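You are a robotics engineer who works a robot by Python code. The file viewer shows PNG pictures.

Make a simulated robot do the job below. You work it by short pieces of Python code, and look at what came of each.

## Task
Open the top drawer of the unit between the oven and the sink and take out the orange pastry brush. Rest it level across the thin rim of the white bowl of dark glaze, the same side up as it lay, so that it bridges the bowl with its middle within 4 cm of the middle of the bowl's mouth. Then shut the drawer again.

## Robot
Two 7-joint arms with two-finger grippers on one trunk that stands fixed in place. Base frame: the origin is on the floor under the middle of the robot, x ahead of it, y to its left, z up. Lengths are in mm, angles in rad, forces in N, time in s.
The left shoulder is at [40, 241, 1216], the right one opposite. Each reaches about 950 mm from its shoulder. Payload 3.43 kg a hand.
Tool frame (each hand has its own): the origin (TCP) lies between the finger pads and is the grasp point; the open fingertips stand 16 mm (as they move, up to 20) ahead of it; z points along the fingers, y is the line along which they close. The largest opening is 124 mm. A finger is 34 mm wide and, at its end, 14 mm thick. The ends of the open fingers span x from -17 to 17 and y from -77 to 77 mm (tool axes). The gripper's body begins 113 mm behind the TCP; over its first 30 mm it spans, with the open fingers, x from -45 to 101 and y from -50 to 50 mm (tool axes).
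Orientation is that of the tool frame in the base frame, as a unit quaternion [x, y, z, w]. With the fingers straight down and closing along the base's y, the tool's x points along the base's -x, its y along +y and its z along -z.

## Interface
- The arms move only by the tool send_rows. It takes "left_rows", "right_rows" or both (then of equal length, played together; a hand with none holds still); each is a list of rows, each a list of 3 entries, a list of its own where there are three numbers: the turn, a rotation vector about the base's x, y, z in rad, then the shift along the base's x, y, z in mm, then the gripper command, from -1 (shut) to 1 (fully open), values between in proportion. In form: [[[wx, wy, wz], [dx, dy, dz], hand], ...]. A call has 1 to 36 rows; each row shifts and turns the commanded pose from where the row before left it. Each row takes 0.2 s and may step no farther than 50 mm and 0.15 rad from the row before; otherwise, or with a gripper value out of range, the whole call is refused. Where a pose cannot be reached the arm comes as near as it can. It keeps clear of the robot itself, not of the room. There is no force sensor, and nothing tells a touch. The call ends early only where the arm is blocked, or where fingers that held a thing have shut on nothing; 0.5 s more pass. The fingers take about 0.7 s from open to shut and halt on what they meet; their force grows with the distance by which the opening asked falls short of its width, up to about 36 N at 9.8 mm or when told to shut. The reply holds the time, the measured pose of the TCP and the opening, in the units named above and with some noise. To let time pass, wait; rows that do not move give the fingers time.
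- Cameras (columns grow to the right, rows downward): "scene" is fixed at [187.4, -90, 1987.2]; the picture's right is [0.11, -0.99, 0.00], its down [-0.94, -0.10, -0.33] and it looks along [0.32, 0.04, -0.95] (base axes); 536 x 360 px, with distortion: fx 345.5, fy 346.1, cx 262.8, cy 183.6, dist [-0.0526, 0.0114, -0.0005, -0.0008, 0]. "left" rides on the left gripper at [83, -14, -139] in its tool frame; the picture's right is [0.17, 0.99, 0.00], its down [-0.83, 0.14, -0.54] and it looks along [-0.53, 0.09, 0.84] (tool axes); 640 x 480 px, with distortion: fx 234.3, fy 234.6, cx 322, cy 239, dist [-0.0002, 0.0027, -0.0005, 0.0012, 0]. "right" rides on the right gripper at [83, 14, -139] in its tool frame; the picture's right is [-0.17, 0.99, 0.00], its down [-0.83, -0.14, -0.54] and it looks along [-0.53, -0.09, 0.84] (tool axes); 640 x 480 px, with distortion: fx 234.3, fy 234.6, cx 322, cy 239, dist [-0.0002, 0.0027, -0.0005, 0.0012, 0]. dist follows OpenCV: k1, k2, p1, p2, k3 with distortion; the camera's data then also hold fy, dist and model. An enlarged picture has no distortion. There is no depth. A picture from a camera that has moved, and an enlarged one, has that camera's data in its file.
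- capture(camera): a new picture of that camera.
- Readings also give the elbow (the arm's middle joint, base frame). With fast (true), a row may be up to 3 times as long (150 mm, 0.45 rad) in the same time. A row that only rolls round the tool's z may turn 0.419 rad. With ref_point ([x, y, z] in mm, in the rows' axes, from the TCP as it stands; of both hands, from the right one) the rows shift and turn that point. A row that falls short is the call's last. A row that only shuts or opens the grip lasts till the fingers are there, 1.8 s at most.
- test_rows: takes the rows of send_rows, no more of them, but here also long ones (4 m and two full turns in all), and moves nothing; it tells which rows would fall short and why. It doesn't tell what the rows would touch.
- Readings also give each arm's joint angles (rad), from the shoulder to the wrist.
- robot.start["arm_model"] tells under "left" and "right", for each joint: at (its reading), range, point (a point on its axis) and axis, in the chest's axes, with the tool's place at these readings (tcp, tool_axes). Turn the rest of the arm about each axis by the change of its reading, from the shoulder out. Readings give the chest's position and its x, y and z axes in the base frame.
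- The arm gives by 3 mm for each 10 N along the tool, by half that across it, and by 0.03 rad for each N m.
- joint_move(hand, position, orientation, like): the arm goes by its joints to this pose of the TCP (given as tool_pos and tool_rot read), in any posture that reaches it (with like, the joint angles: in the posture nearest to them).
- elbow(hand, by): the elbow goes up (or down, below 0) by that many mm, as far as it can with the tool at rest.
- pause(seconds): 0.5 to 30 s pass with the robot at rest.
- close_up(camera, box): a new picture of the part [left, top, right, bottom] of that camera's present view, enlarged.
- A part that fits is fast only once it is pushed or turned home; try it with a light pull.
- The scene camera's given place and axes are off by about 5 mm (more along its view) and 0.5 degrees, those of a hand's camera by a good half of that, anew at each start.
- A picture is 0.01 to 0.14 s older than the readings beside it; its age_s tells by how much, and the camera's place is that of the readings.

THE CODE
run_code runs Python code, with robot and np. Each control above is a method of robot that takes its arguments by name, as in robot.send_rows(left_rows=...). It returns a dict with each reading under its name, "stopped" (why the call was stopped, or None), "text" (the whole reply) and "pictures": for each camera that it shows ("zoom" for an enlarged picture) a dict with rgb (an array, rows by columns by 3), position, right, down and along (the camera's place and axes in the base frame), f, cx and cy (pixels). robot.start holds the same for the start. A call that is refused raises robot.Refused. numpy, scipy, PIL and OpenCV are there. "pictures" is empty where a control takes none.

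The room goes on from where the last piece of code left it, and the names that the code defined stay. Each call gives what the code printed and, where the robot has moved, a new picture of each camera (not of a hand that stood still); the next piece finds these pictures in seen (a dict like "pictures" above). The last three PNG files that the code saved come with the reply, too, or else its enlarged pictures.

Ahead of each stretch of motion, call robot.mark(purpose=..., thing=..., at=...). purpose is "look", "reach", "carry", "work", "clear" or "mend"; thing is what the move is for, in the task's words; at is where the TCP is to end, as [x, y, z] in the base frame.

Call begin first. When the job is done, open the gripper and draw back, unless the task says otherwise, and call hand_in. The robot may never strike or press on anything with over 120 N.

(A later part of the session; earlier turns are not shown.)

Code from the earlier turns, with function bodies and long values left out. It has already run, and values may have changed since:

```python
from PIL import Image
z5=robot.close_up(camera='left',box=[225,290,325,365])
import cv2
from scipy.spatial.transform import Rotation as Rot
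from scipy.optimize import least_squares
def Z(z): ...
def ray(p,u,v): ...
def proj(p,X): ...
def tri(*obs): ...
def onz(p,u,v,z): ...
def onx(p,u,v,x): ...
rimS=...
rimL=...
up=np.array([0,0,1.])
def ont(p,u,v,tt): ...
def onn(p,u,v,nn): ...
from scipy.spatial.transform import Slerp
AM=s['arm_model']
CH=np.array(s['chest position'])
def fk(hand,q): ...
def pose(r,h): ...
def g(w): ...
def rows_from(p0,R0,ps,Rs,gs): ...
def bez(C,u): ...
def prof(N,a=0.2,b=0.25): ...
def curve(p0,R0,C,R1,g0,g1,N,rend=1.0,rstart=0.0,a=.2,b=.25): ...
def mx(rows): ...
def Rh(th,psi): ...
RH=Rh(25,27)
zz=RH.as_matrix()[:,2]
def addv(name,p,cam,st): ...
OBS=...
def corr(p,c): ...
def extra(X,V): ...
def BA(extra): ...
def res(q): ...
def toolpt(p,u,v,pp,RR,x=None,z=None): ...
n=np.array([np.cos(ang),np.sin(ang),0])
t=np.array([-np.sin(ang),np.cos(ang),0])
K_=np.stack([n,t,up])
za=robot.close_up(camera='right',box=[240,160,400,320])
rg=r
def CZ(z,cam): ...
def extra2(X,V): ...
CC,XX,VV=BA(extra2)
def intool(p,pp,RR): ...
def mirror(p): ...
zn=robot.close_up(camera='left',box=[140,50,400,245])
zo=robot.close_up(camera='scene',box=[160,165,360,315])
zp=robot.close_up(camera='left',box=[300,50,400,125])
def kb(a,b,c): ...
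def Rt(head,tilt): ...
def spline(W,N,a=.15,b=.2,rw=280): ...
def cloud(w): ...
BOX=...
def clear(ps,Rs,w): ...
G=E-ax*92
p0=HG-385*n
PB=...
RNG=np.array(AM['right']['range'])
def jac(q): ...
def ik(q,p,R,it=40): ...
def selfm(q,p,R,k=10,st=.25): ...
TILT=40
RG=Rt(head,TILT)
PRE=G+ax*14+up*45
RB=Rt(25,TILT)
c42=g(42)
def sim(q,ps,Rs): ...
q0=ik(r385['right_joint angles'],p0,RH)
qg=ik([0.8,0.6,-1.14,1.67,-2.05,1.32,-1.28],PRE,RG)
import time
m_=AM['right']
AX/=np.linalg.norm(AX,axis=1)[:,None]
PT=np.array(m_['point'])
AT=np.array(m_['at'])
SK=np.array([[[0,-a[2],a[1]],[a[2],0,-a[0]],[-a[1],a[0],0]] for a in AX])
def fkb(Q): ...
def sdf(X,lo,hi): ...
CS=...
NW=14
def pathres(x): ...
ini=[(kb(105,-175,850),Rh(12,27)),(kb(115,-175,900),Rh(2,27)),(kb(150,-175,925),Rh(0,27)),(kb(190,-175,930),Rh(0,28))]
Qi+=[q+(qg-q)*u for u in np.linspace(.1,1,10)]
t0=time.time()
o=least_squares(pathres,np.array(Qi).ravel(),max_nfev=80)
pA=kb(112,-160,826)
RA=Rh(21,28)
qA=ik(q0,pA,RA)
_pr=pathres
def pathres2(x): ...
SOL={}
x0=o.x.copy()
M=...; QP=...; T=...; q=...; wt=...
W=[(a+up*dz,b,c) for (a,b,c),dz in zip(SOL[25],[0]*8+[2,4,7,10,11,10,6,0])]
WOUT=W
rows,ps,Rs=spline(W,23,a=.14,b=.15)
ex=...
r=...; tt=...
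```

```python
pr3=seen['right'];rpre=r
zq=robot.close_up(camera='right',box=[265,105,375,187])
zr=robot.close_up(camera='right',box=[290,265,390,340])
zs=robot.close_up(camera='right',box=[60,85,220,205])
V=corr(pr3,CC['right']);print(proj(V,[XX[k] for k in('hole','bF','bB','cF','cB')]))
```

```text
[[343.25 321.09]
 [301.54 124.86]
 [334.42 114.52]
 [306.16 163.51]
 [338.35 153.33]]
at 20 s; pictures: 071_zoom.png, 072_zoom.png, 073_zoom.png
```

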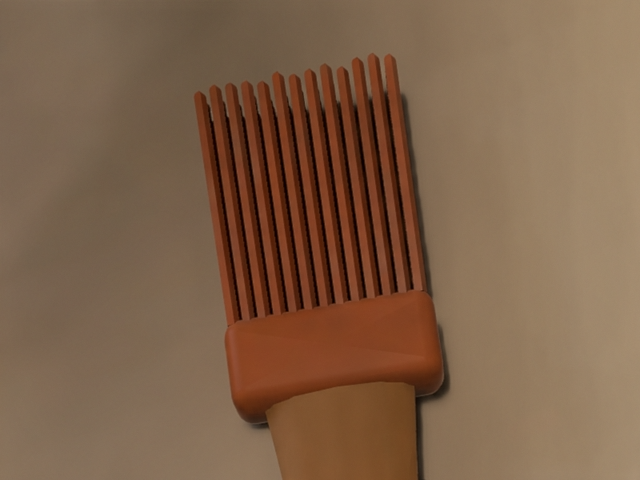

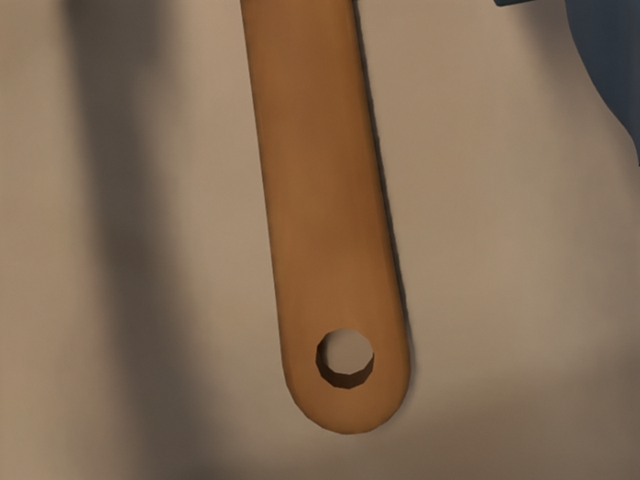

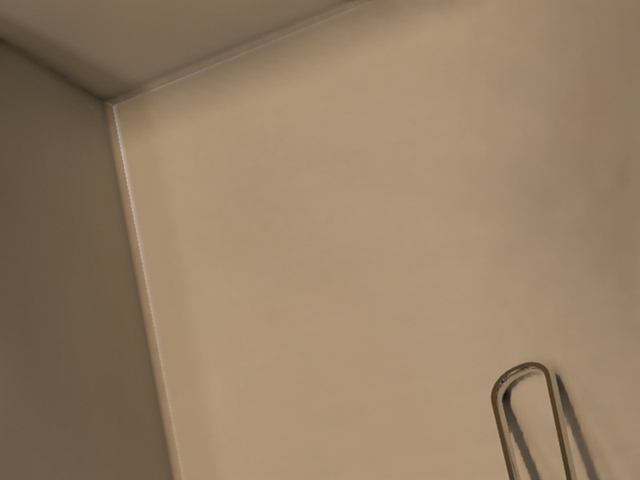

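```python
for k,z in(('zq',zq),('zr',zr),('zs',zs)): addv(k,Z(z),'right','R3')
addv('pr3',pr3,'right','R3');addv('zn',Z(zn),'left','L0');addv('zp',Z(zp),'left','L0');addv('zo',Z(zo),'scene','S')
OBS['hole']=[('zi',416,183.5),('zj',60,250),('zr',345,358.5)]
OBS['bB']=[('zi',86.5,169),('zj',519,299),('zq',390,56)]
OBS['cB']=[('zi',158,167),('zj',419,296),('zq',418,291)]
OBS['bF']=[('zi',87,223),('zj',516,223),('zq',200,94)]
OBS['cF']=[('zi',160,220),('zj',416,222),('zq',233,323)]
OBS['floorFL']=[('zo',122.5,305),('zp',220,80),('zs',113,105)]
OBS['strEnd']=[('zo',196,213),('zn',358.5,194),('zs',519,369)]
CC,XX,VV=BA(extra2)
for k in('hL','hR','ct','hole','bF','bB','cF','cB','floorFL','strEnd'): print(k,XX[k],K_@XX[k])
o=least_squares(res,[800,80,980,70]);print('bowl',o.x);bw=o.x
a=onz(VV['zr'],347,388,XX['hole'][2]);oo,d=ray(VV['zr'],349,374);lam=((a-oo)[:2]@d[:2])/(d[:2]@d[:2]);print('hole bottom',oo+lam*d,a)
E=onz(VV['zr'],352,434,XX['hole'][2]-1.5);B=(XX['bF']+XX['bB'])/2;ax=E-B;ax[2]=0;Lb=np.linalg.norm(ax);ax/=Lb;print(E,B,Lb,np.degrees(np.arctan2(-ax[1],-ax[0])))
pt=intool(CZ(za,'right'),*pose(rg,'right'));print(pt['position'])
for a,b in(((219,189),(425,157)),((188,260),(456,219)),((218,350),(464,317)),((200,154),(440,115))): print(tri((mirror(pt),*a),(pt,*b)))
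print((pose(r,'right')[1]*RG.inv()).as_rotvec()*1000)
```

```text
cost 34.4297001023052 104
[[ 0.63  0.29  0.5  -0.35  0.69  0.89]
 [-0.07 -0.26  0.99  0.04  1.31 -0.56]
 [ 0.3  -0.62  1.63  0.98 -0.48  0.98]
 [-0.02 -0.07  0.23  0.02  0.66 -0.28]
 [-0.81  0.2  -0.1   0.28 -0.44  0.03]
 [ 0.14 -0.72  0.47  0.55  0.43  0.12]
 [ 0.75  0.41 -0.03 -0.46 -0.4  -0.6 ]
 [ 0.01 -0.07  0.04  0.11  0.18  0.94]]
hL [515.23 128.8  807.23] [529.29 -43.65 807.23]
hR [579.42 -60.03 806.9 ] [ 529.38 -243.09  806.9 ]
ct [460.97 285.43 907.16] [528.25 122.11 907.16]
hole [ 488.59 -107.37  776.  ] [ 428.15 -258.73  776.  ]
bF [443.8   86.35 774.32] [448.   -60.89 774.32]
bB [477.03  91.41 774.31] [481.1  -66.78 774.31]
cF [450.53  43.8  774.79] [ 440.7  -103.35  774.79]
cB [482.1   47.63 776.18] [ 471.82 -109.86  776.18]
floorFL [186.52 120.54 765.86] [215.37  54.18 765.86]
strEnd [325.74  32.92 769.22] [319.04 -73.54 769.22]
bowl [819.65  76.27 977.31  74.38]
hole bottom [ 489.02 -111.26  767.56] [ 488.86 -111.25  776.  ]
[ 489.52 -117.68  774.5 ] [460.41  88.88 774.31] 208.59917929768918 98.02015069855078
[  81.53   13.44 -135.34]
(array([ 9.22, 23.87,  8.05]), array([0.03, 0.03]))
(array([  9.46,  26.37, -20.57]), array([0.2, 0.2]))
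(array([-14.07,  26.25, -21.04]), array([0.03, 0.03]))
(array([13.07, 29.35, 20.83]), array([0.1, 0.1]))
[ 0.94  0.63 -2.69]
at 20 s; pictures: none, as the robot has not moved
```

```python
head=np.degrees(np.arctan2(-ax[1],-ax[0]));RG=Rt(head,TILT)
def meas(k=4):
    L=[robot.capture(camera='right') for _ in range(k)]
    if 'right_tool_pos' not in L[0]: return pose(r,'right')
    return np.mean([x['right_tool_pos'] for x in L],0),Rot.from_quat([x['right_tool_rot'] for x in L]).mean()
pm,Rm=meas();print(pm)
G=E-ax*96;G[2]=791.0
rows,ps,Rs=curve(pm,Rm,[G+up*18,G],RG,c42,g(34),7,a=.25,b=.6);print(mx(rows))
robot.mark(purpose='reach',thing='orange pastry brush',at=list(G))
r=robot.send_rows(right_rows=rows);print(r['text'],G)
zt=robot.close_up(camera='right',box=[265,180,385,270])
zu=robot.close_up(camera='left',box=[215,145,322,225])
```

```text
[474.8 -40.  834.8]
(np.float64(0.0008149710006823766), np.float64(11.00470582460143))
time: 21.5
left_tool_pos: [320.9, 116.8, 1224.7]
left_tool_rot: [-0.001, 1.0, -0.002, 0.0]
left_grip_width: 123.8
left_joint angles: [2.149, 0.658, -1.388, 2.119, -1.658, 2.187, -2.337]
left_elbow: [297.7, 441.5, 1389.1]
right_tool_pos: [475.4, -22.5, 792.2]
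right_tool_rot: [0.615, 0.71, 0.223, -0.259]
right_grip_width: 34.7
right_joint angles: [0.744, 0.579, -1.061, 1.649, -2.065, 1.356, -1.332]
right_elbow: [267.5, -417.0, 988.4]
right joints allow a turn about the tool's z of: [4.712, -1.745]
chest position: [-0.4, -0.2, 1215.2]
chest axes: [[1.0, 0.0, 0.0], [0.0, 1.0, 0.0], [0.0, 0.0, 1.0]] [476.12 -22.62 791.  ]
at 21 s; pictures: scene, right, 079_zoom.png, 080_zoom.png
```

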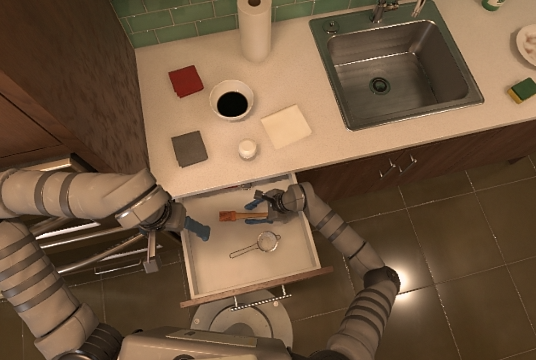

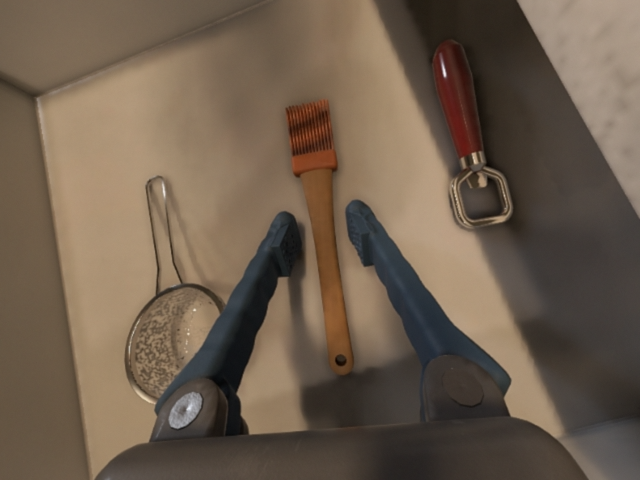

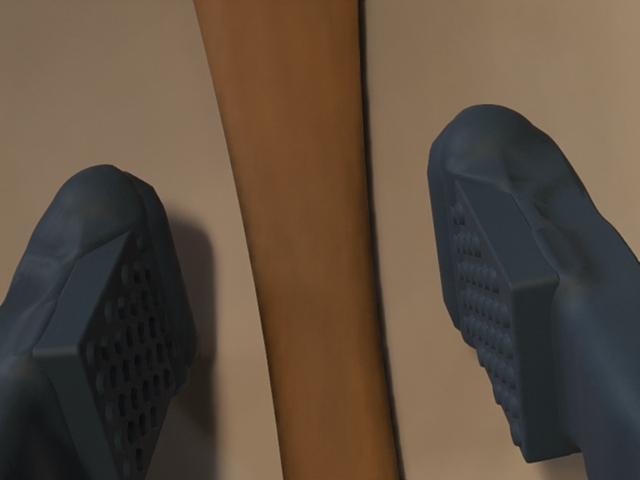

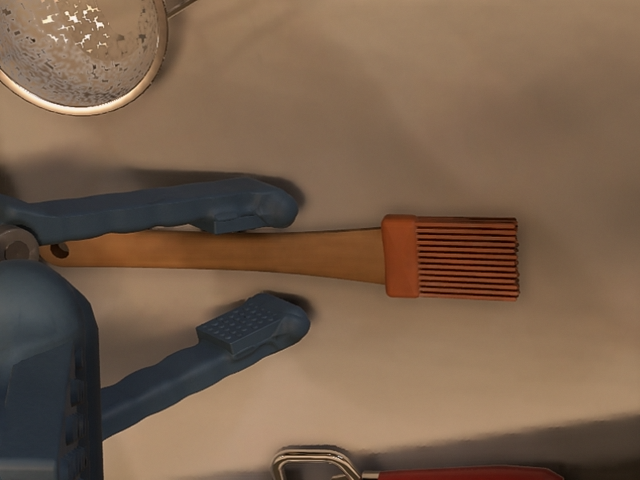

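```python
pr4=seen['right'];r4=r
r=robot.send_rows(right_rows=[[[0,0,0],[0,0,0],-1]]);print(r['text'])
zv=robot.close_up(camera='right',box=[265,180,385,270])
zw=robot.close_up(camera='left',box=[215,145,322,225])
```

```text
time: 22.2
left_tool_pos: [320.9, 116.8, 1224.7]
left_tool_rot: [-0.001, 1.0, -0.002, 0.0]
left_grip_width: 123.8
left_joint angles: [2.149, 0.658, -1.388, 2.119, -1.658, 2.187, -2.337]
left_elbow: [297.7, 441.5, 1389.1]
right_tool_pos: [477.1, -22.5, 790.5]
right_tool_rot: [0.615, 0.71, 0.223, -0.259]
right_grip_width: 15.6
right_joint angles: [0.744, 0.581, -1.061, 1.649, -2.065, 1.356, -1.333]
right_elbow: [270.7, -418.8, 989.3]
right joints allow a turn about the tool's z of: [4.712, -1.745]
chest position: [-0.4, -0.2, 1215.2]
chest axes: [[1.0, 0.0, 0.0], [0.0, 1.0, 0.0], [0.0, 0.0, 1.0]]
at 22 s; pictures: scene, right, 083_zoom.png, 084_zoom.png
```

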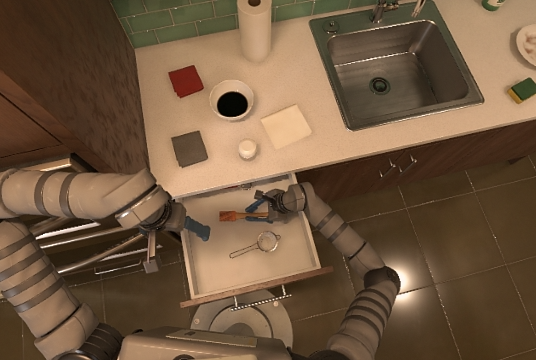

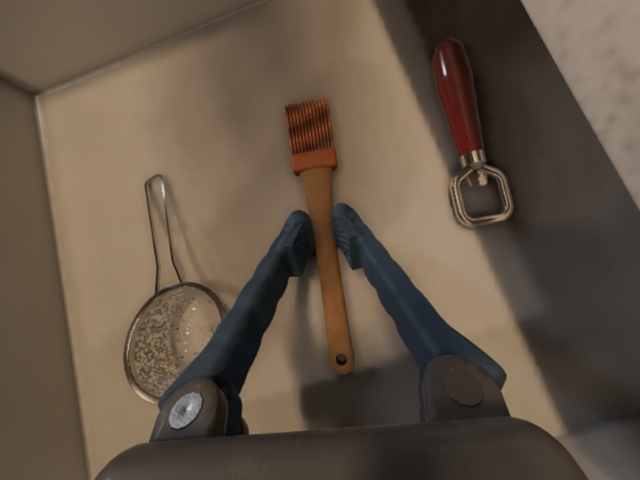

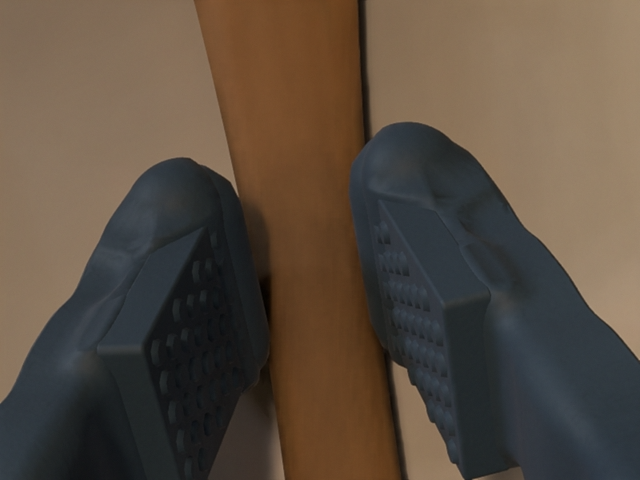

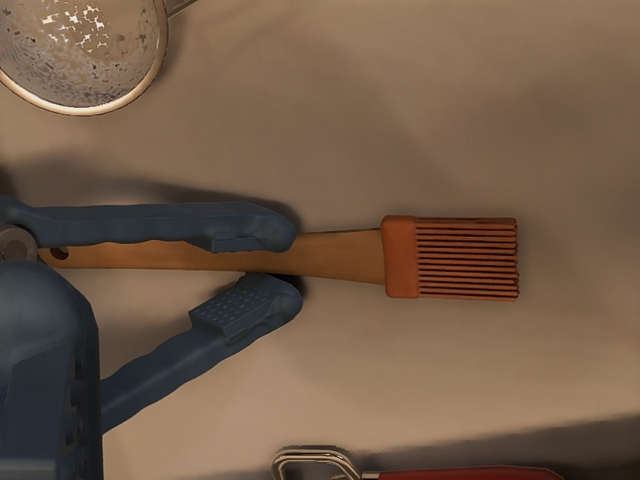

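```python
r5=r;pr5=seen['right']
zx0=robot.close_up(camera='right',box=[255,95,375,185]);zy0=robot.close_up(camera='right',box=[290,310,390,385])
RB=Rt(24,TILT);hb=np.array([np.cos(np.radians(24)),np.sin(np.radians(24)),0])
PB=np.array([bw[0],bw[1],bw[2]+24])-hb*1
robot.mark(purpose='carry',thing='orange pastry brush',at=list(PB))
L1=G+up*110
rows,ps,Rs=curve(G,RG,[L1],RG,-1,-1,7,a=.5,b=.25);print(mx(rows))
r=robot.send_rows(right_rows=rows);print(r['text'])
zx=robot.close_up(camera='right',box=[255,95,375,185]);zy=robot.close_up(camera='right',box=[290,310,390,385])
Image.fromarray(np.vstack([np.hstack([Z(zx0)['rgb'],Z(zx)['rgb']]),np.hstack([Z(zy0)['rgb'],Z(zy)['rgb']])])).save('a.png')
zz_=robot.close_up(camera='left',box=[200,160,330,257]);Image.fromarray(Z(zz_)['rgb']).save('b.png')
```

```text
(np.float64(1.3877787807814454e-17), np.float64(23.36165048543694))
time: 24.1
left_tool_pos: [320.9, 116.8, 1224.7]
left_tool_rot: [-0.001, 1.0, -0.002, 0.0]
left_grip_width: 123.8
left_joint angles: [2.149, 0.658, -1.388, 2.119, -1.658, 2.187, -2.337]
left_elbow: [297.7, 441.5, 1389.1]
right_tool_pos: [476.3, -22.5, 901.4]
right_tool_rot: [0.615, 0.71, 0.224, -0.259]
right_grip_width: 15.6
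right_joint angles: [0.887, 0.627, -1.012, 1.813, -2.044, 1.51, -1.201]
right_elbow: [293.4, -433.0, 1031.8]
right joints allow a turn about the tool's z of: [4.712, -1.92]
chest position: [-0.4, -0.2, 1215.2]
chest axes: [[1.0, 0.0, 0.0], [0.0, 1.0, 0.0], [0.0, 0.0, 1.0]]
at 24 s; pictures: scene, right, a.png, b.png
```

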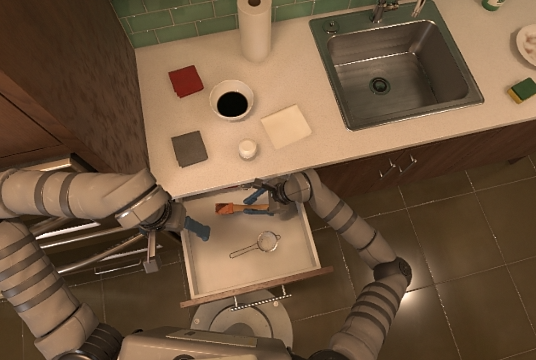

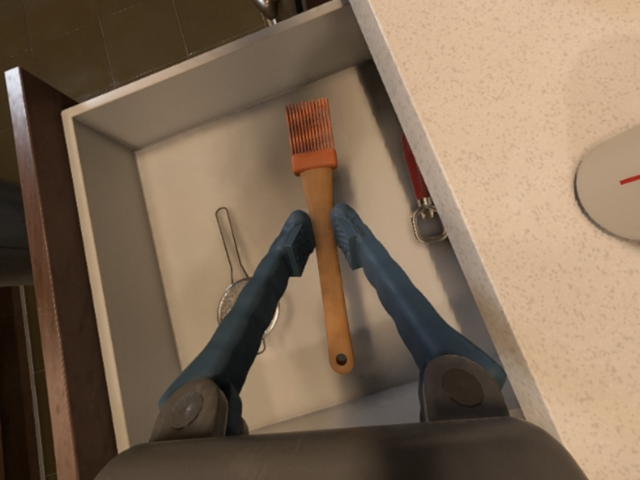

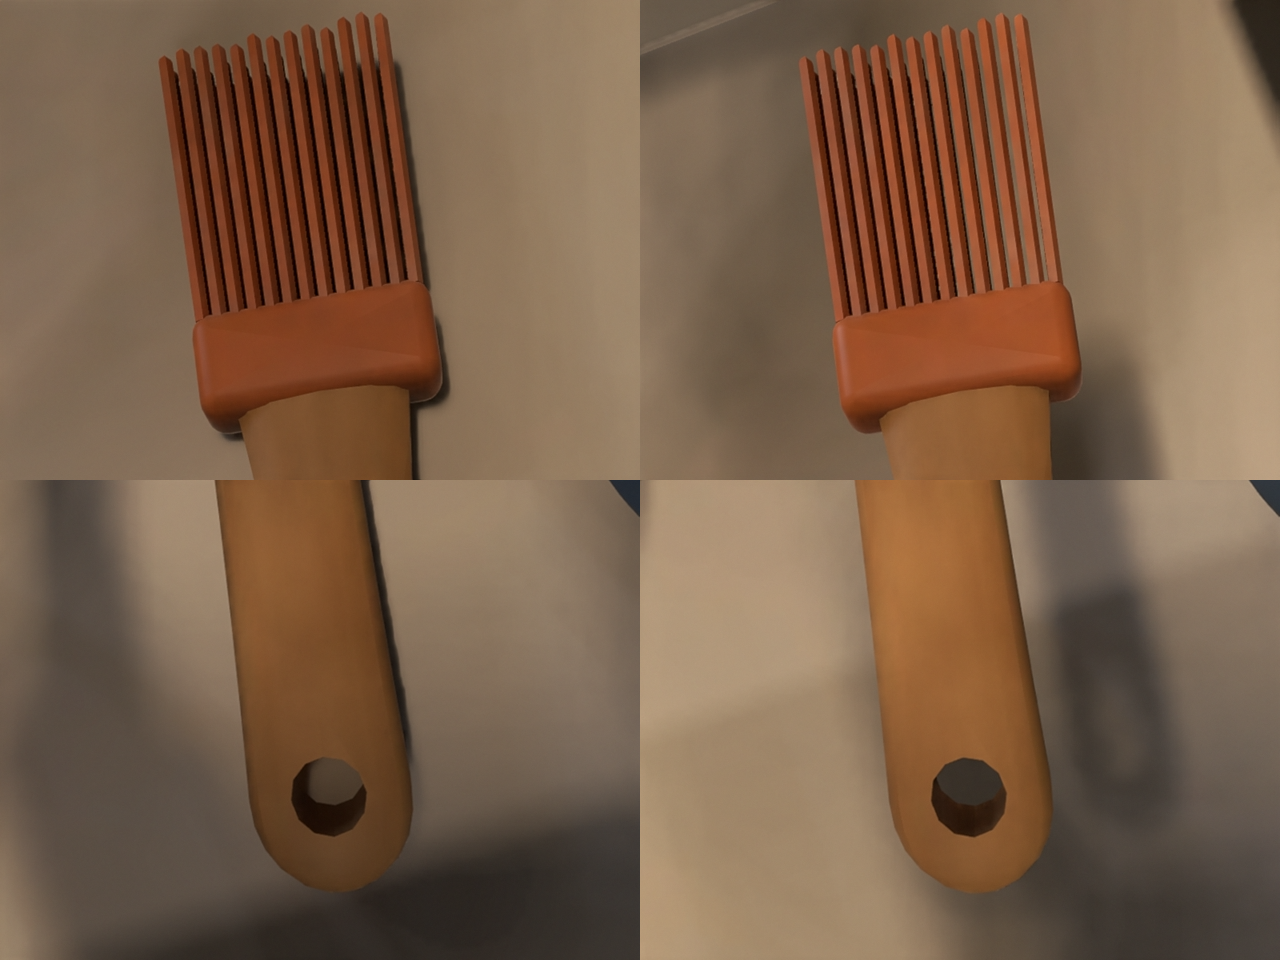

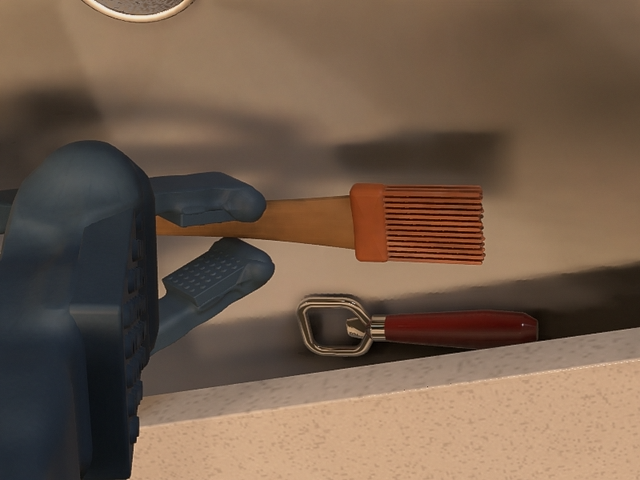

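```python
OV=PB+up*22
C=[L1+up*150,np.array([510,-12,1075.]),PB+up*60-hb*40,OV]
rows,ps,Rs=curve(L1,RG,C,RB,-1,-1,21,rstart=.1,rend=.92,a=.15,b=.3);print(mx(rows))
for p,R in list(zip(ps,Rs))[::2]:
    d=(R*RG.inv()).apply(-ax);print((K_@p).round(),(K_@(p+d*113-up*24)).round(),(K_@(p-d*96-up*24)).round(),int(np.linalg.norm(p-R.apply([0,0,245])-[40,-241,1215])))
BOX['timer']=((580,-240,905),(645,-175,980));BOX['bowl']=((724,-268,905),(877,-115,979))
cl=clear(ps,Rs,16);print(cl)
bp=np.array([[K_@(p+(R*RG.inv()).apply(-ax)*u-up*24) for u in np.linspace(-96,113,15)] for p,R in zip(ps,Rs)])
cb_={k:sdf(bp,*BOX[k]).min() for k in('counter','timer','bowl')};print(cb_)
tt=robot.test_rows(right_rows=rows+[[[0,0,0],[0,0,-25],-1]])['text'];print(tt)
if tt.startswith('every') and min(cb_.values())>19 and cl['timer'][0]>20:
    r=robot.send_rows(right_rows=rows);print(r['text'],OV)
    zA=robot.close_up(camera='scene',box=[180,60,290,135])
    zB=robot.close_up(camera='left',box=[215,295,335,385])
```

```text
(np.float64(0.09221049226674957), np.float64(27.066142133705235))
[ 444. -174.  909.] [465. -63. 885.] [ 426. -269.  885.] 477
[ 446. -175.  950.] [468. -64. 926.] [ 427. -269.  926.] 469
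[ 462. -175. 1002.] [504. -71. 978.] [ 426. -264.  978.] 450
[ 503. -178. 1036.] [ 563.  -82. 1012.] [ 451. -259. 1012.] 463
[ 555. -181. 1051.] [ 632.  -98. 1027.] [ 489. -251. 1027.] 490
[ 608. -184. 1055.] [ 699. -117. 1031.] [ 531. -241. 1031.] 523
[ 662. -187. 1054.] [ 764. -138. 1030.] [ 576. -229. 1030.] 561
[ 716. -190. 1049.] [ 825. -160. 1025.] [ 624. -215. 1025.] 604
[ 762. -191. 1040.] [ 874. -179. 1016.] [ 666. -202. 1016.] 645
[ 790. -192. 1030.] [ 902. -181. 1006.] [ 694. -201. 1006.] 673
[ 800. -191. 1023.] [ 912. -181.  999.] [ 704. -200.  999.] 683
{'front': (198.5, 0), 'bar': (267.5, 0), 'postR': (244.0, 0), 'wallR': (125.3, 0), 'counter': (56.6, 0), 'strainer': (80.2, 0), 'timer': (45.7, 8), 'bowl': (18.1, 20)}
{'counter': np.float64(62.47270551710062), 'timer': np.float64(40.36799132890617), 'bowl': np.float64(20.312397255803376)}
every row is in reach
time: 28.7
left_tool_pos: [320.9, 116.8, 1224.7]
left_tool_rot: [-0.001, 1.0, -0.002, 0.0]
left_grip_width: 123.8
left_joint angles: [2.149, 0.658, -1.389, 2.119, -1.658, 2.187, -2.337]
left_elbow: [295.2, 440.0, 1390.0]
right_tool_pos: [820.5, 74.8, 1023.7]
right_tool_rot: [0.919, 0.198, 0.334, -0.075]
right_grip_width: 15.6
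right_joint angles: [1.461, -0.091, -1.237, 0.634, -2.429, 1.182, -0.014]
right_elbow: [402.0, -178.8, 1184.8]
right joints allow a turn about the tool's z of: [3.142, -3.142]
chest position: [-0.3, -0.3, 1215.2]
chest axes: [[1.0, 0.0, 0.0], [0.0, 1.0, 0.0001], [0.0, -0.0001, 1.0]] [ 818.74   75.86 1023.31]
at 29 s; pictures: scene, right, 095_zoom.png, 096_zoom.png
```

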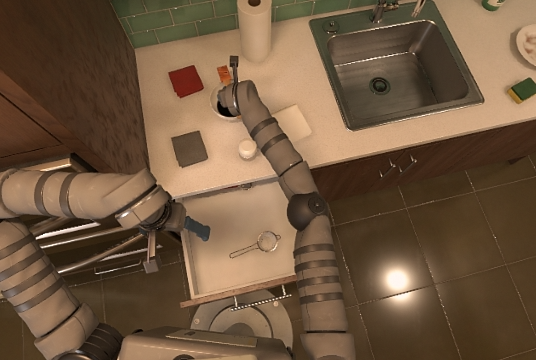

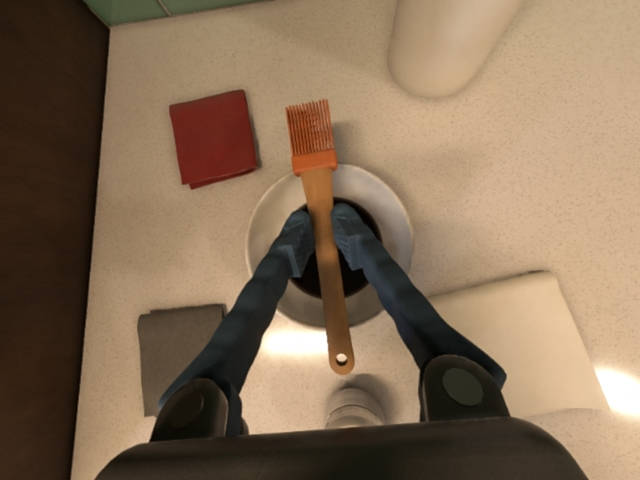

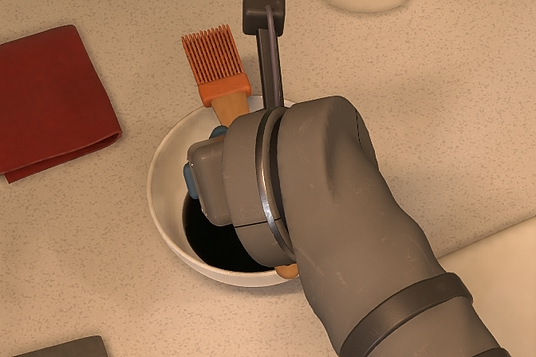

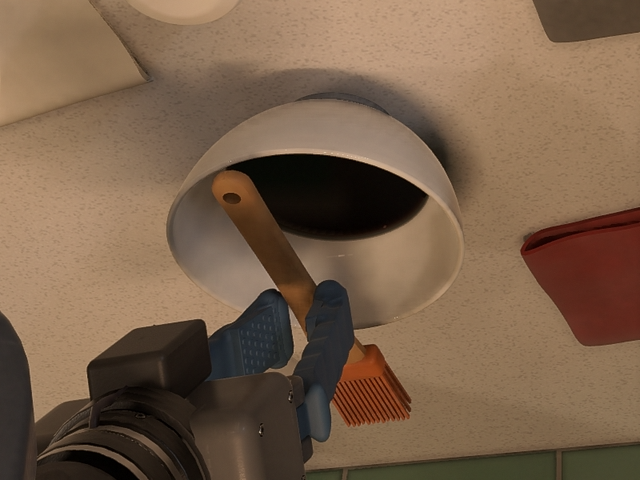

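```python
pr6=seen['right'];r6=r
zC=robot.close_up(camera='right',box=[200,148,460,343])
pC=CZ(zC,'right');pB=CZ(zB,'left')
circ=np.array([[bw[0]+bw[3]*np.cos(a),bw[1]+bw[3]*np.sin(a),bw[2]] for a in np.radians(np.arange(0,360,10))])
ims=[]
for p in(pC,pB):
    im=cv2.resize(p['rgb'],None,fx=1.5,fy=1.5)
    for u,v in proj(p,circ): cv2.circle(im,(int(round(u*1.5)),int(round(v*1.5))),2,(0,255,0),-1)
    ims.append(im)
Image.fromarray(ims[0]).save('a.png');Image.fromarray(ims[1]).save('b.png')
p6=corr(pr6,CC['right'])
print(tri((p6,341.5,359.5),(pB,231.5,198)),tri((p6,286,106),(pB,410,417)),tri((p6,326.5,98),(pB,349,425)))
```

```text
(array([ 741.74,   38.48, 1010.44]), array([1.17, 1.17])) (array([ 911.56,  135.02, 1010.15]), array([0.33, 0.33])) (array([ 924.14,  104.35, 1010.75]), array([0.75, 0.75]))
at 29 s; pictures: a.png, b.png
```

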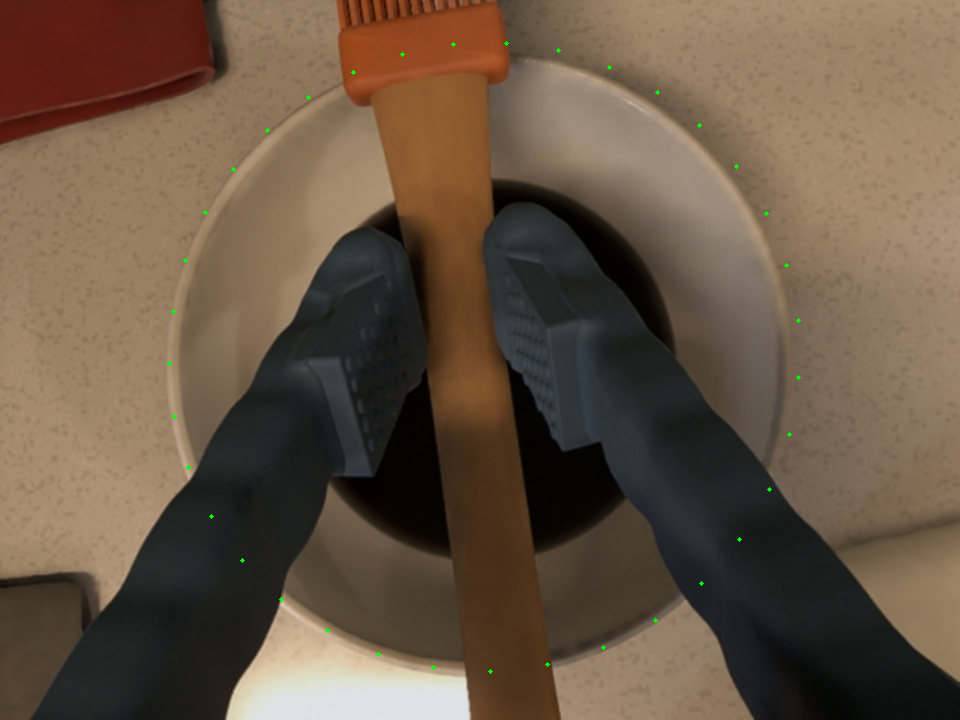

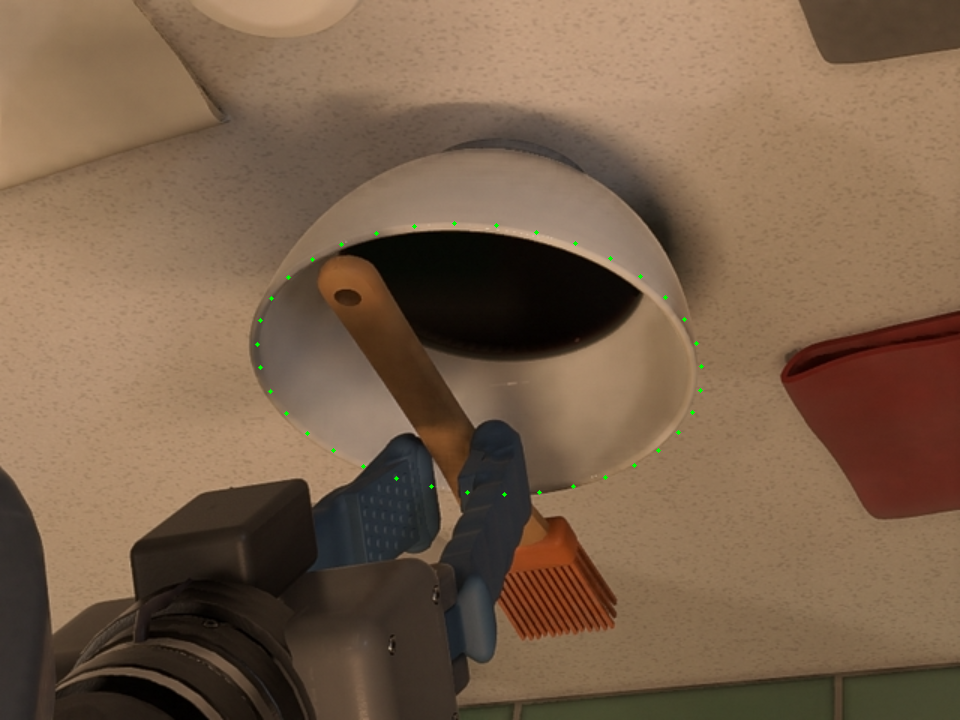

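```python
rimC=np.array([(171,360),(183,280),(236,172),(312,101),(560,62),(650,100),(730,172),(778,266),(791,350),(781,434),(655,616),(600,644),(432,664),(380,651),(328,627),(190,467)])/1.5
rimB=np.array([(250,345),(268,296),(310,258),(375,231),(455,222),(535,232),(610,259),(664,298),(693,343),(698,380),(676,432),(633,466),(572,486),(335,453),(285,416),(258,378)])/1.5
def fitrim(L):
    f=lambda q:[np.hypot(*(onz(p,u,v,q[2])[:2]-q[:2]))-q[3] for p,pts in L for u,v in pts]
    o=least_squares(f,bw);return o.x,np.std(o.fun)
print(fitrim([(pC,rimC),(pB,rimB)]))
print(fitrim([(pC,rimC),(VV['z5'],rimL)]))
print(fitrim([(pC,rimC),(VV['z5'],rimL),(VV['z2'],rimS)]))
for z_ in(974,977,980):
    for p,pts in((pC,rimC),(pB,rimB),(VV['z5'],rimL),(VV['z2'],rimS)):
        o=least_squares(lambda q:[np.hypot(*(onz(p,u,v,z_)[:2]-q[:2]))-q[2] for u,v in pts],[820,76,74]);print(z_,o.x,np.std(o.fun).round(2))
# low side view: near rim height
for u,v in((343,100),(352,150),(359,200)):
    oo,d=ray(VV['z9'],u,v);c=bw[:2]-oo[:2];a_=d[:2]@d[:2];b_=d[:2]@c;lam=(b_-np.sqrt(b_**2-a_*(c@c-74.3**2)))/a_;print(oo+lam*d)
print(Z(z5)['position'],Z(zB)['position'])
print(onz(p6,341.5,359.5,1008.6),onz(p6,286,106,1007),onz(p6,326.5,98,1007))
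```

```text
(array([818.88,  75.87, 977.64,  73.76]), np.float64(1.067022083723956))
(array([818.94,  76.34, 977.56,  73.67]), np.float64(0.896784700116868))
(array([819.24,  76.41, 977.43,  73.84]), np.float64(0.917933168477216))
974 [819.01  76.98  74.23] 0.26
974 [824.83  74.95  75.4 ] 0.35
974 [824.56  75.79  75.2 ] 0.49
974 [821.87  77.1   74.42] 0.79
977 [818.78  76.61  73.14] 0.25
977 [820.28  75.17  74.82] 0.34
977 [820.01  76.01  74.61] 0.49
977 [819.98  76.59  74.2 ] 0.79
980 [818.54  76.23  72.06] 0.25
980 [815.73  75.4   74.23] 0.34
980 [815.46  76.23  74.03] 0.48
980 [818.1   76.09  73.98] 0.78
[750.66 103.86 976.41]
[745.49  80.85 976.28]
[746.96  60.87 976.45]
[ 235.2  103.7 1365. ] [ 235.2  103.5 1365. ]
[ 741.19   39.53 1008.6 ] [ 913.79  136.93 1007.  ] [ 927.25  106.31 1007.  ]
at 29 s; pictures: none, as the robot has not moved
```

```python
lat=np.cross(up,hb)
PF=OV-up*24.5-hb*4+lat*1.2
robot.mark(purpose='carry',thing='orange pastry brush',at=list(PF))
rows,ps,Rs=curve(OV,RB,[PF+up*12,PF],RB,-1,-1,7,a=.2,b=.7);print(mx(rows))
r=robot.send_rows(right_rows=rows);print(r['text'],PF)
zD=robot.close_up(camera='left',box=[215,295,335,385])
zE=robot.close_up(camera='right',box=[255,95,375,185]);zF=robot.close_up(camera='right',box=[290,310,390,385])
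Image.fromarray(np.vstack([np.hstack([Z(zx)['rgb'],Z(zE)['rgb']]),np.hstack([Z(zy)['rgb'],Z(zF)['rgb']])])).save('a.png');Image.fromarray(Z(zD)['rgb']).save('b.png')
```

```text
(np.float64(0.0), np.float64(6.012208781786433))
time: 30.2
left_tool_pos: [320.8, 116.8, 1224.7]
left_tool_rot: [-0.001, 1.0, -0.002, 0.0]
left_grip_width: 123.8
left_joint angles: [2.149, 0.658, -1.388, 2.119, -1.658, 2.187, -2.337]
left_elbow: [293.1, 439.6, 1390.1]
right_tool_pos: [814.7, 75.0, 1002.3]
right_tool_rot: [0.918, 0.198, 0.336, -0.075]
right_grip_width: 15.6
right_joint angles: [1.422, -0.073, -1.253, 0.675, -2.452, 1.155, 0.028]
right_elbow: [399.4, -183.8, 1170.1]
right joints allow a turn about the tool's z of: [3.142, -3.142]
chest position: [-0.4, -0.3, 1215.2]
chest axes: [[1.0, 0.0, 0.0], [0.0, 1.0, 0.0001], [0.0, -0.0001, 1.0]] [814.59  75.33 998.81]
at 30 s; pictures: scene, right, a.png, b.png
```

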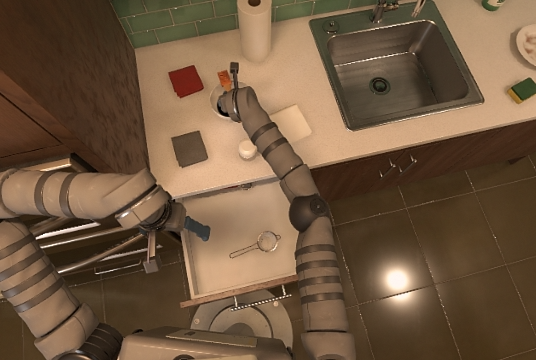

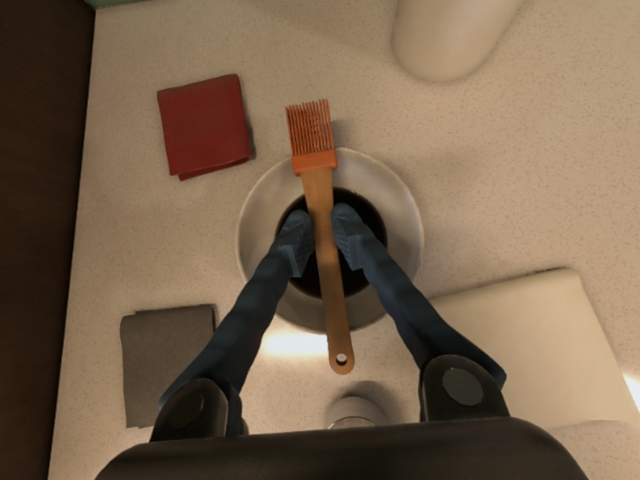

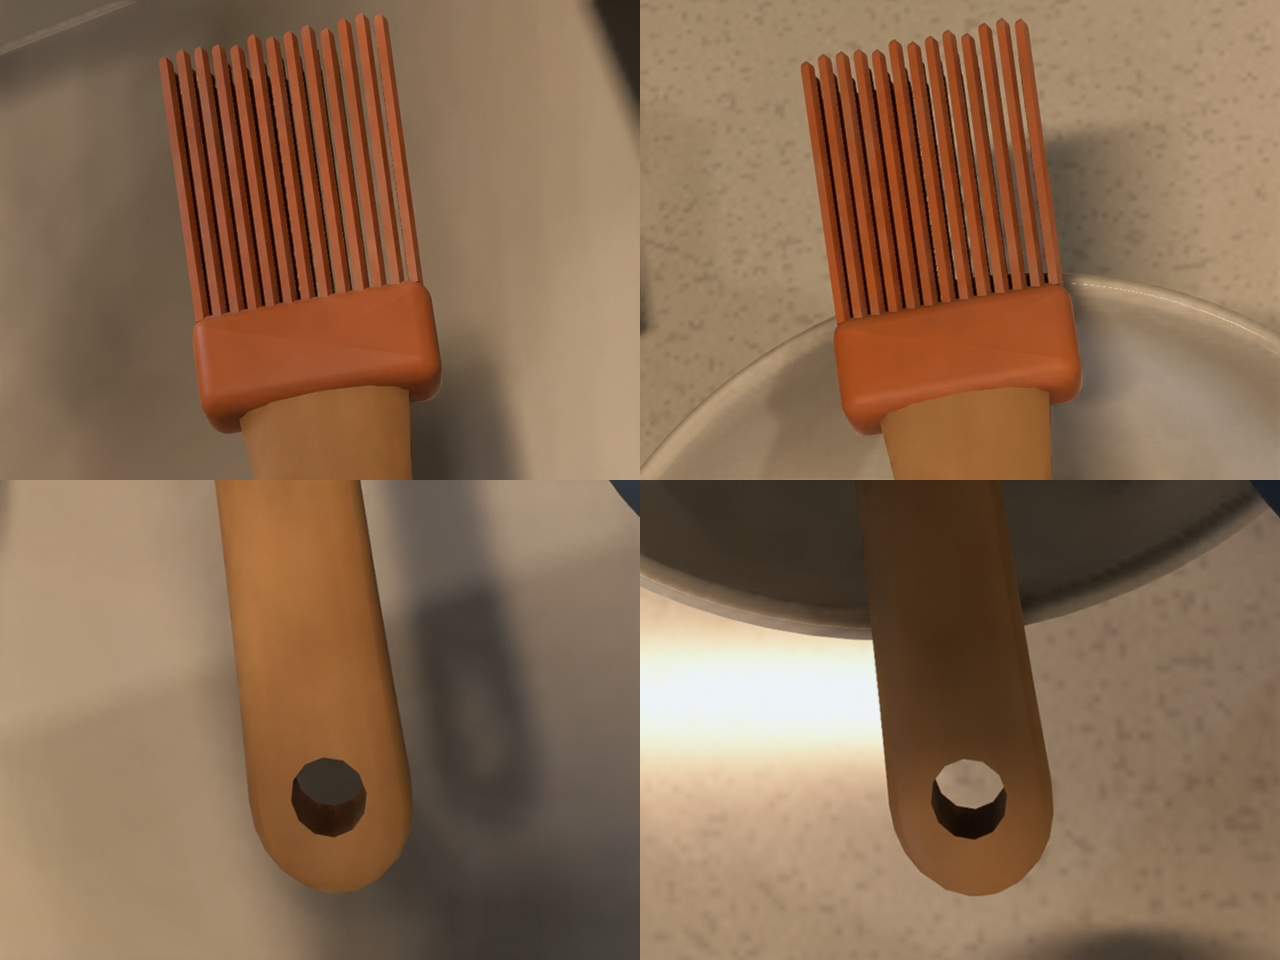

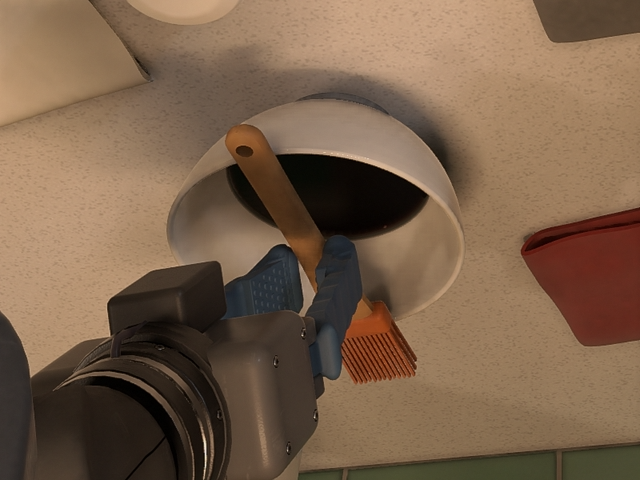

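```python
robot.mark(purpose='clear',thing='orange pastry brush',at=list(PF+up*55-hb*60))
r=robot.send_rows(right_rows=[[[0,0,0],[0,0,0],c42]]);print(r['text'])
zG=robot.close_up(camera='left',box=[215,295,335,385])
# plan the way back to the handle (no motion)
WB=[(PF,RB,c42),(PF+up*35-hb*22,RB,c42),(kb(690,-195,1058),Rt(30,44),c42),(kb(540,-190,1030),Rt(42,56),c42),(kb(390,-182,975),Slerp([0,1],Rot.concatenate([Rt(42,56),WOUT[9][1]]))(.6),c42)]+WOUT[9::-1]
rows,ps,Rs=spline(WB,35,a=.1,b=.2);print(mx(rows));print(clear(*spline(WB,120)[1:],42))
for q,p in zip(sim(r['right_joint angles'],*spline(WB,105)[1:])[::5],spline(WB,105)[1][::5]): print(q,(K_@p).round())
print(robot.test_rows(right_rows=rows+[[[0,0,0],list(n*388),-1]])['text'])
```

```text
time: 31.2
left_tool_pos: [320.8, 116.8, 1224.7]
left_tool_rot: [-0.001, 1.0, -0.002, 0.0]
left_grip_width: 123.8
left_joint angles: [2.149, 0.658, -1.388, 2.119, -1.658, 2.187, -2.337]
left_elbow: [293.1, 439.6, 1390.1]
right_tool_pos: [815.3, 75.8, 999.4]
right_tool_rot: [0.92, 0.199, 0.331, -0.071]
right_grip_width: 41.7
right_joint angles: [1.426, -0.086, -1.255, 0.651, -2.445, 1.159, 0.012]
right_elbow: [396.8, -182.1, 1171.6]
right joints allow a turn about the tool's z of: [3.142, -3.142]
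chest position: [-0.4, -0.2, 1215.2]
chest axes: [[1.0, 0.0, 0.0], [0.0, 1.0, 0.0], [0.0, 0.0, 1.0]]
(np.float64(0.107745269836432), np.float64(32.77866219908529))
{'front': (4.1, 119), 'bar': (9.4, 101), 'postR': (50.0, 100), 'wallR': (80.1, 70), 'counter': (66.2, 0), 'strainer': (73.6, 69), 'timer': (28.6, 33), 'bowl': (0.0, 0)}
[ 1.42 -0.07 -1.26  0.68 -2.46  1.16  0.04] [ 795. -191. 1001.]
[ 1.44 -0.02 -1.27  0.79 -2.47  1.22  0.08] [ 785. -192. 1020.]
[ 1.46  0.1  -1.3   1.05 -2.51  1.31  0.16] [ 753. -194. 1044.]
[ 1.43  0.28 -1.29  1.39 -2.55  1.35  0.24] [ 702. -195. 1057.]
[ 1.36  0.43 -1.28  1.68 -2.6   1.32  0.31] [ 646. -194. 1055.]
[ 1.27  0.57 -1.25  1.92 -2.65  1.26  0.38] [ 593. -192. 1044.]
[ 1.16  0.69 -1.24  2.11 -2.73  1.17  0.42] [ 542. -190. 1030.]
[ 1.06  0.8  -1.25  2.26 -2.83  1.06  0.42] [ 496. -188. 1017.]
[ 0.95  0.91 -1.26  2.37 -2.94  0.9   0.4 ] [ 454. -185. 1001.]
[ 0.82  1.01 -1.27  2.43 -3.07  0.72  0.4 ] [ 414. -183.  985.]
[ 0.66  1.11 -1.26  2.47 -3.22  0.52  0.42] [ 371. -181.  966.]
[ 0.47  1.19 -1.21  2.46 -3.38  0.3   0.46] [ 329. -179.  944.]
[ 0.04  1.21 -0.91  2.45 -3.62  0.09  0.55] [ 284. -178.  927.]
[-0.59  1.02 -0.38  2.46 -3.75 -0.13  0.48] [ 243. -178.  928.]
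[-0.94  0.76 -0.15  2.45 -3.73 -0.38  0.32] [ 198. -178.  925.]
[-1.14  0.64 -0.04  2.45 -3.76 -0.5   0.18] [ 154. -179.  909.]
[-1.22  0.62 -0.02  2.44 -3.86 -0.5   0.08] [ 130. -177.  884.]
[-1.24  0.6  -0.04  2.42 -4.   -0.46 -0.02] [ 117. -172.  858.]
[-1.24  0.55 -0.07  2.41 -4.14 -0.42 -0.12] [ 112. -166.  839.]
[-1.18  0.56 -0.15  2.38 -4.28 -0.34 -0.13] [ 118. -156.  819.]
[-1.01  0.79 -0.41  2.39 -4.56  0.03  0.05] [ 136. -147.  811.]
every row is in reach
at 31 s; pictures: scene, right, 105_zoom.png
```

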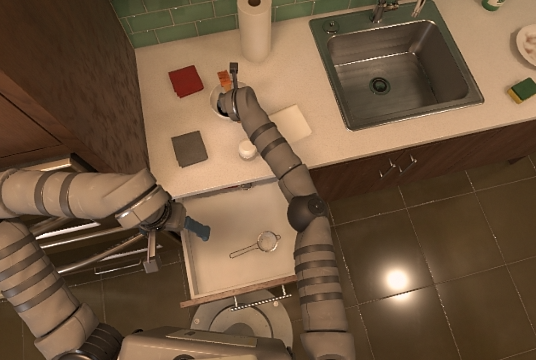

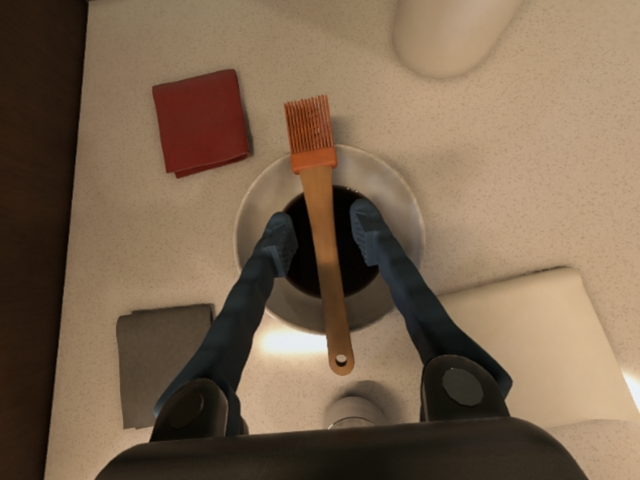

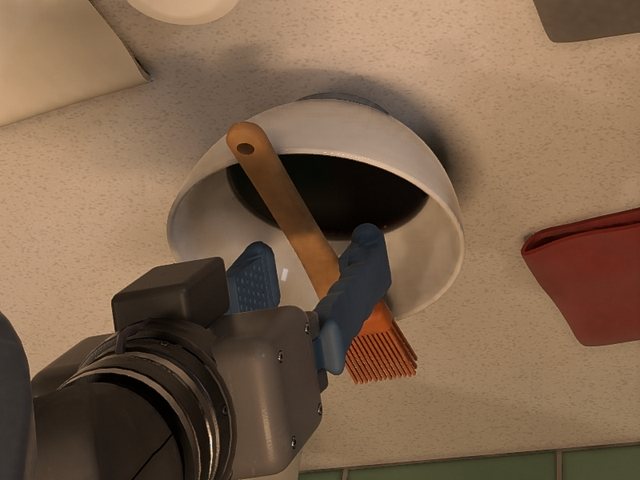

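```python
zH=robot.close_up(camera='scene',box=[160,165,360,315])
Image.fromarray(np.hstack([Z(zo)['rgb'],Z(zH)['rgb']])).save('a.png')
WBS={}
for nm,(h1,h2,h3) in dict(a=(34,52,66),b=(38,60,72)).items():
    WB=[(PF,RB,c42),(PF+up*35-hb*22,RB,c42),(kb(690,-192,1058),Rt(h1,45),c42),(kb(540,-185,1028),Rt(h2,57),c42),(kb(390,-180,972),Slerp([0,1],Rot.concatenate([Rt(h3,60),WOUT[9][1]]))(.6),c42)]+WOUT[9::-1];WBS[nm]=WB
    rows,ps,Rs=spline(WB,35,a=.1,b=.25);print(nm,mx(rows));print(clear(*spline(WB,120)[1:],42))
    _,a_,b_=spline(WB,105)
    for q,p in zip(sim(r['right_joint angles'],a_,b_)[::7],a_[::7]): print(q,(K_@p).round())
    print(robot.test_rows(right_rows=rows+[[[0,0,0],list(n*388),-1]])['text'])
```

```text
a (np.float64(0.10849913954781767), np.float64(32.93987780572527))
{'front': (4.1, 119), 'bar': (9.4, 101), 'postR': (50.0, 101), 'wallR': (80.0, 70), 'counter': (66.2, 0), 'strainer': (73.5, 69), 'timer': (25.9, 35), 'bowl': (0.0, 0)}
[ 1.42 -0.07 -1.26  0.68 -2.46  1.16  0.04] [ 795. -191. 1001.]
[ 1.45  0.02 -1.28  0.87 -2.49  1.26  0.1 ] [ 776. -192. 1032.]
[ 1.43  0.24 -1.28  1.31 -2.51  1.32  0.18] [ 717. -193. 1055.]
[ 1.33  0.45 -1.24  1.67 -2.51  1.25  0.19] [ 646. -190. 1054.]
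[ 1.19  0.63 -1.19  1.94 -2.48  1.1   0.18] [ 577. -187. 1038.]
[ 1.05  0.79 -1.17  2.14 -2.47  0.92  0.12] [ 511. -184. 1019.]
[ 0.92  0.94 -1.2   2.27 -2.47  0.67  0.01] [ 454. -182.  998.]
[ 0.74  1.08 -1.21  2.36 -2.58  0.4  -0.06] [ 394. -180.  973.]
[ 0.35  1.18 -1.06  2.43 -2.87  0.2  -0.02] [ 325. -179.  941.]
[-0.34  1.14 -0.59  2.46 -3.13 -0.02 -0.05] [ 260. -178.  927.]
[-0.88  0.91 -0.26  2.45 -3.21 -0.3  -0.22] [ 199. -178.  925.]
[-1.16  0.83 -0.14  2.45 -3.3  -0.38 -0.39] [ 143. -178.  900.]
[-1.22  0.8  -0.15  2.43 -3.47 -0.31 -0.55] [ 119. -173.  864.]
[-1.21  0.74 -0.2   2.4  -3.64 -0.23 -0.72] [ 112. -165.  836.]
[-1.06  0.76 -0.35  2.39 -3.73 -0.05 -0.76] [ 130. -150.  813.]
every row is in reach
b (np.float64(0.1094162863502193), np.float64(33.50762356388203))
{'front': (4.1, 119), 'bar': (9.4, 101), 'postR': (50.0, 101), 'wallR': (80.1, 70), 'counter': (66.2, 0), 'strainer': (73.6, 69), 'timer': (25.1, 37), 'bowl': (0.0, 0)}
[ 1.42 -0.07 -1.26  0.69 -2.46  1.16  0.04] [ 795. -191. 1001.]
[ 1.45  0.02 -1.28  0.87 -2.49  1.26  0.1 ] [ 776. -192. 1032.]
[ 1.43  0.23 -1.27  1.27 -2.48  1.3   0.12] [ 721. -193. 1055.]
[ 1.34  0.43 -1.22  1.59 -2.41  1.22  0.05] [ 657. -191. 1056.]
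[ 1.19  0.6  -1.15  1.83 -2.29  1.08 -0.04] [ 591. -187. 1042.]
[ 1.06  0.76 -1.12  2.03 -2.21  0.92 -0.15] [ 523. -184. 1023.]
[ 0.9   0.91 -1.12  2.2  -2.21  0.7  -0.27] [ 461. -182. 1001.]
[ 0.71  1.06 -1.13  2.33 -2.31  0.44 -0.33] [ 399. -180.  975.]
[ 0.32  1.16 -1.    2.42 -2.62  0.23 -0.27] [ 329. -179.  943.]
[-0.3   1.15 -0.62  2.46 -2.88 -0.01 -0.3 ] [ 262. -178.  927.]
[-0.84  0.97 -0.32  2.45 -2.96 -0.29 -0.46] [ 202. -178.  925.]
[-1.14  0.9  -0.19  2.45 -3.05 -0.37 -0.64] [ 144. -178.  901.]
[-1.2   0.87 -0.19  2.43 -3.21 -0.29 -0.81] [ 119. -173.  864.]
[-1.19  0.79 -0.23  2.4  -3.37 -0.2  -0.98] [ 112. -165.  837.]
[-1.06  0.77 -0.36  2.39 -3.45 -0.04 -1.04] [ 130. -150.  813.]
every row is in reach
at 31 s; pictures: scene, a.png
```

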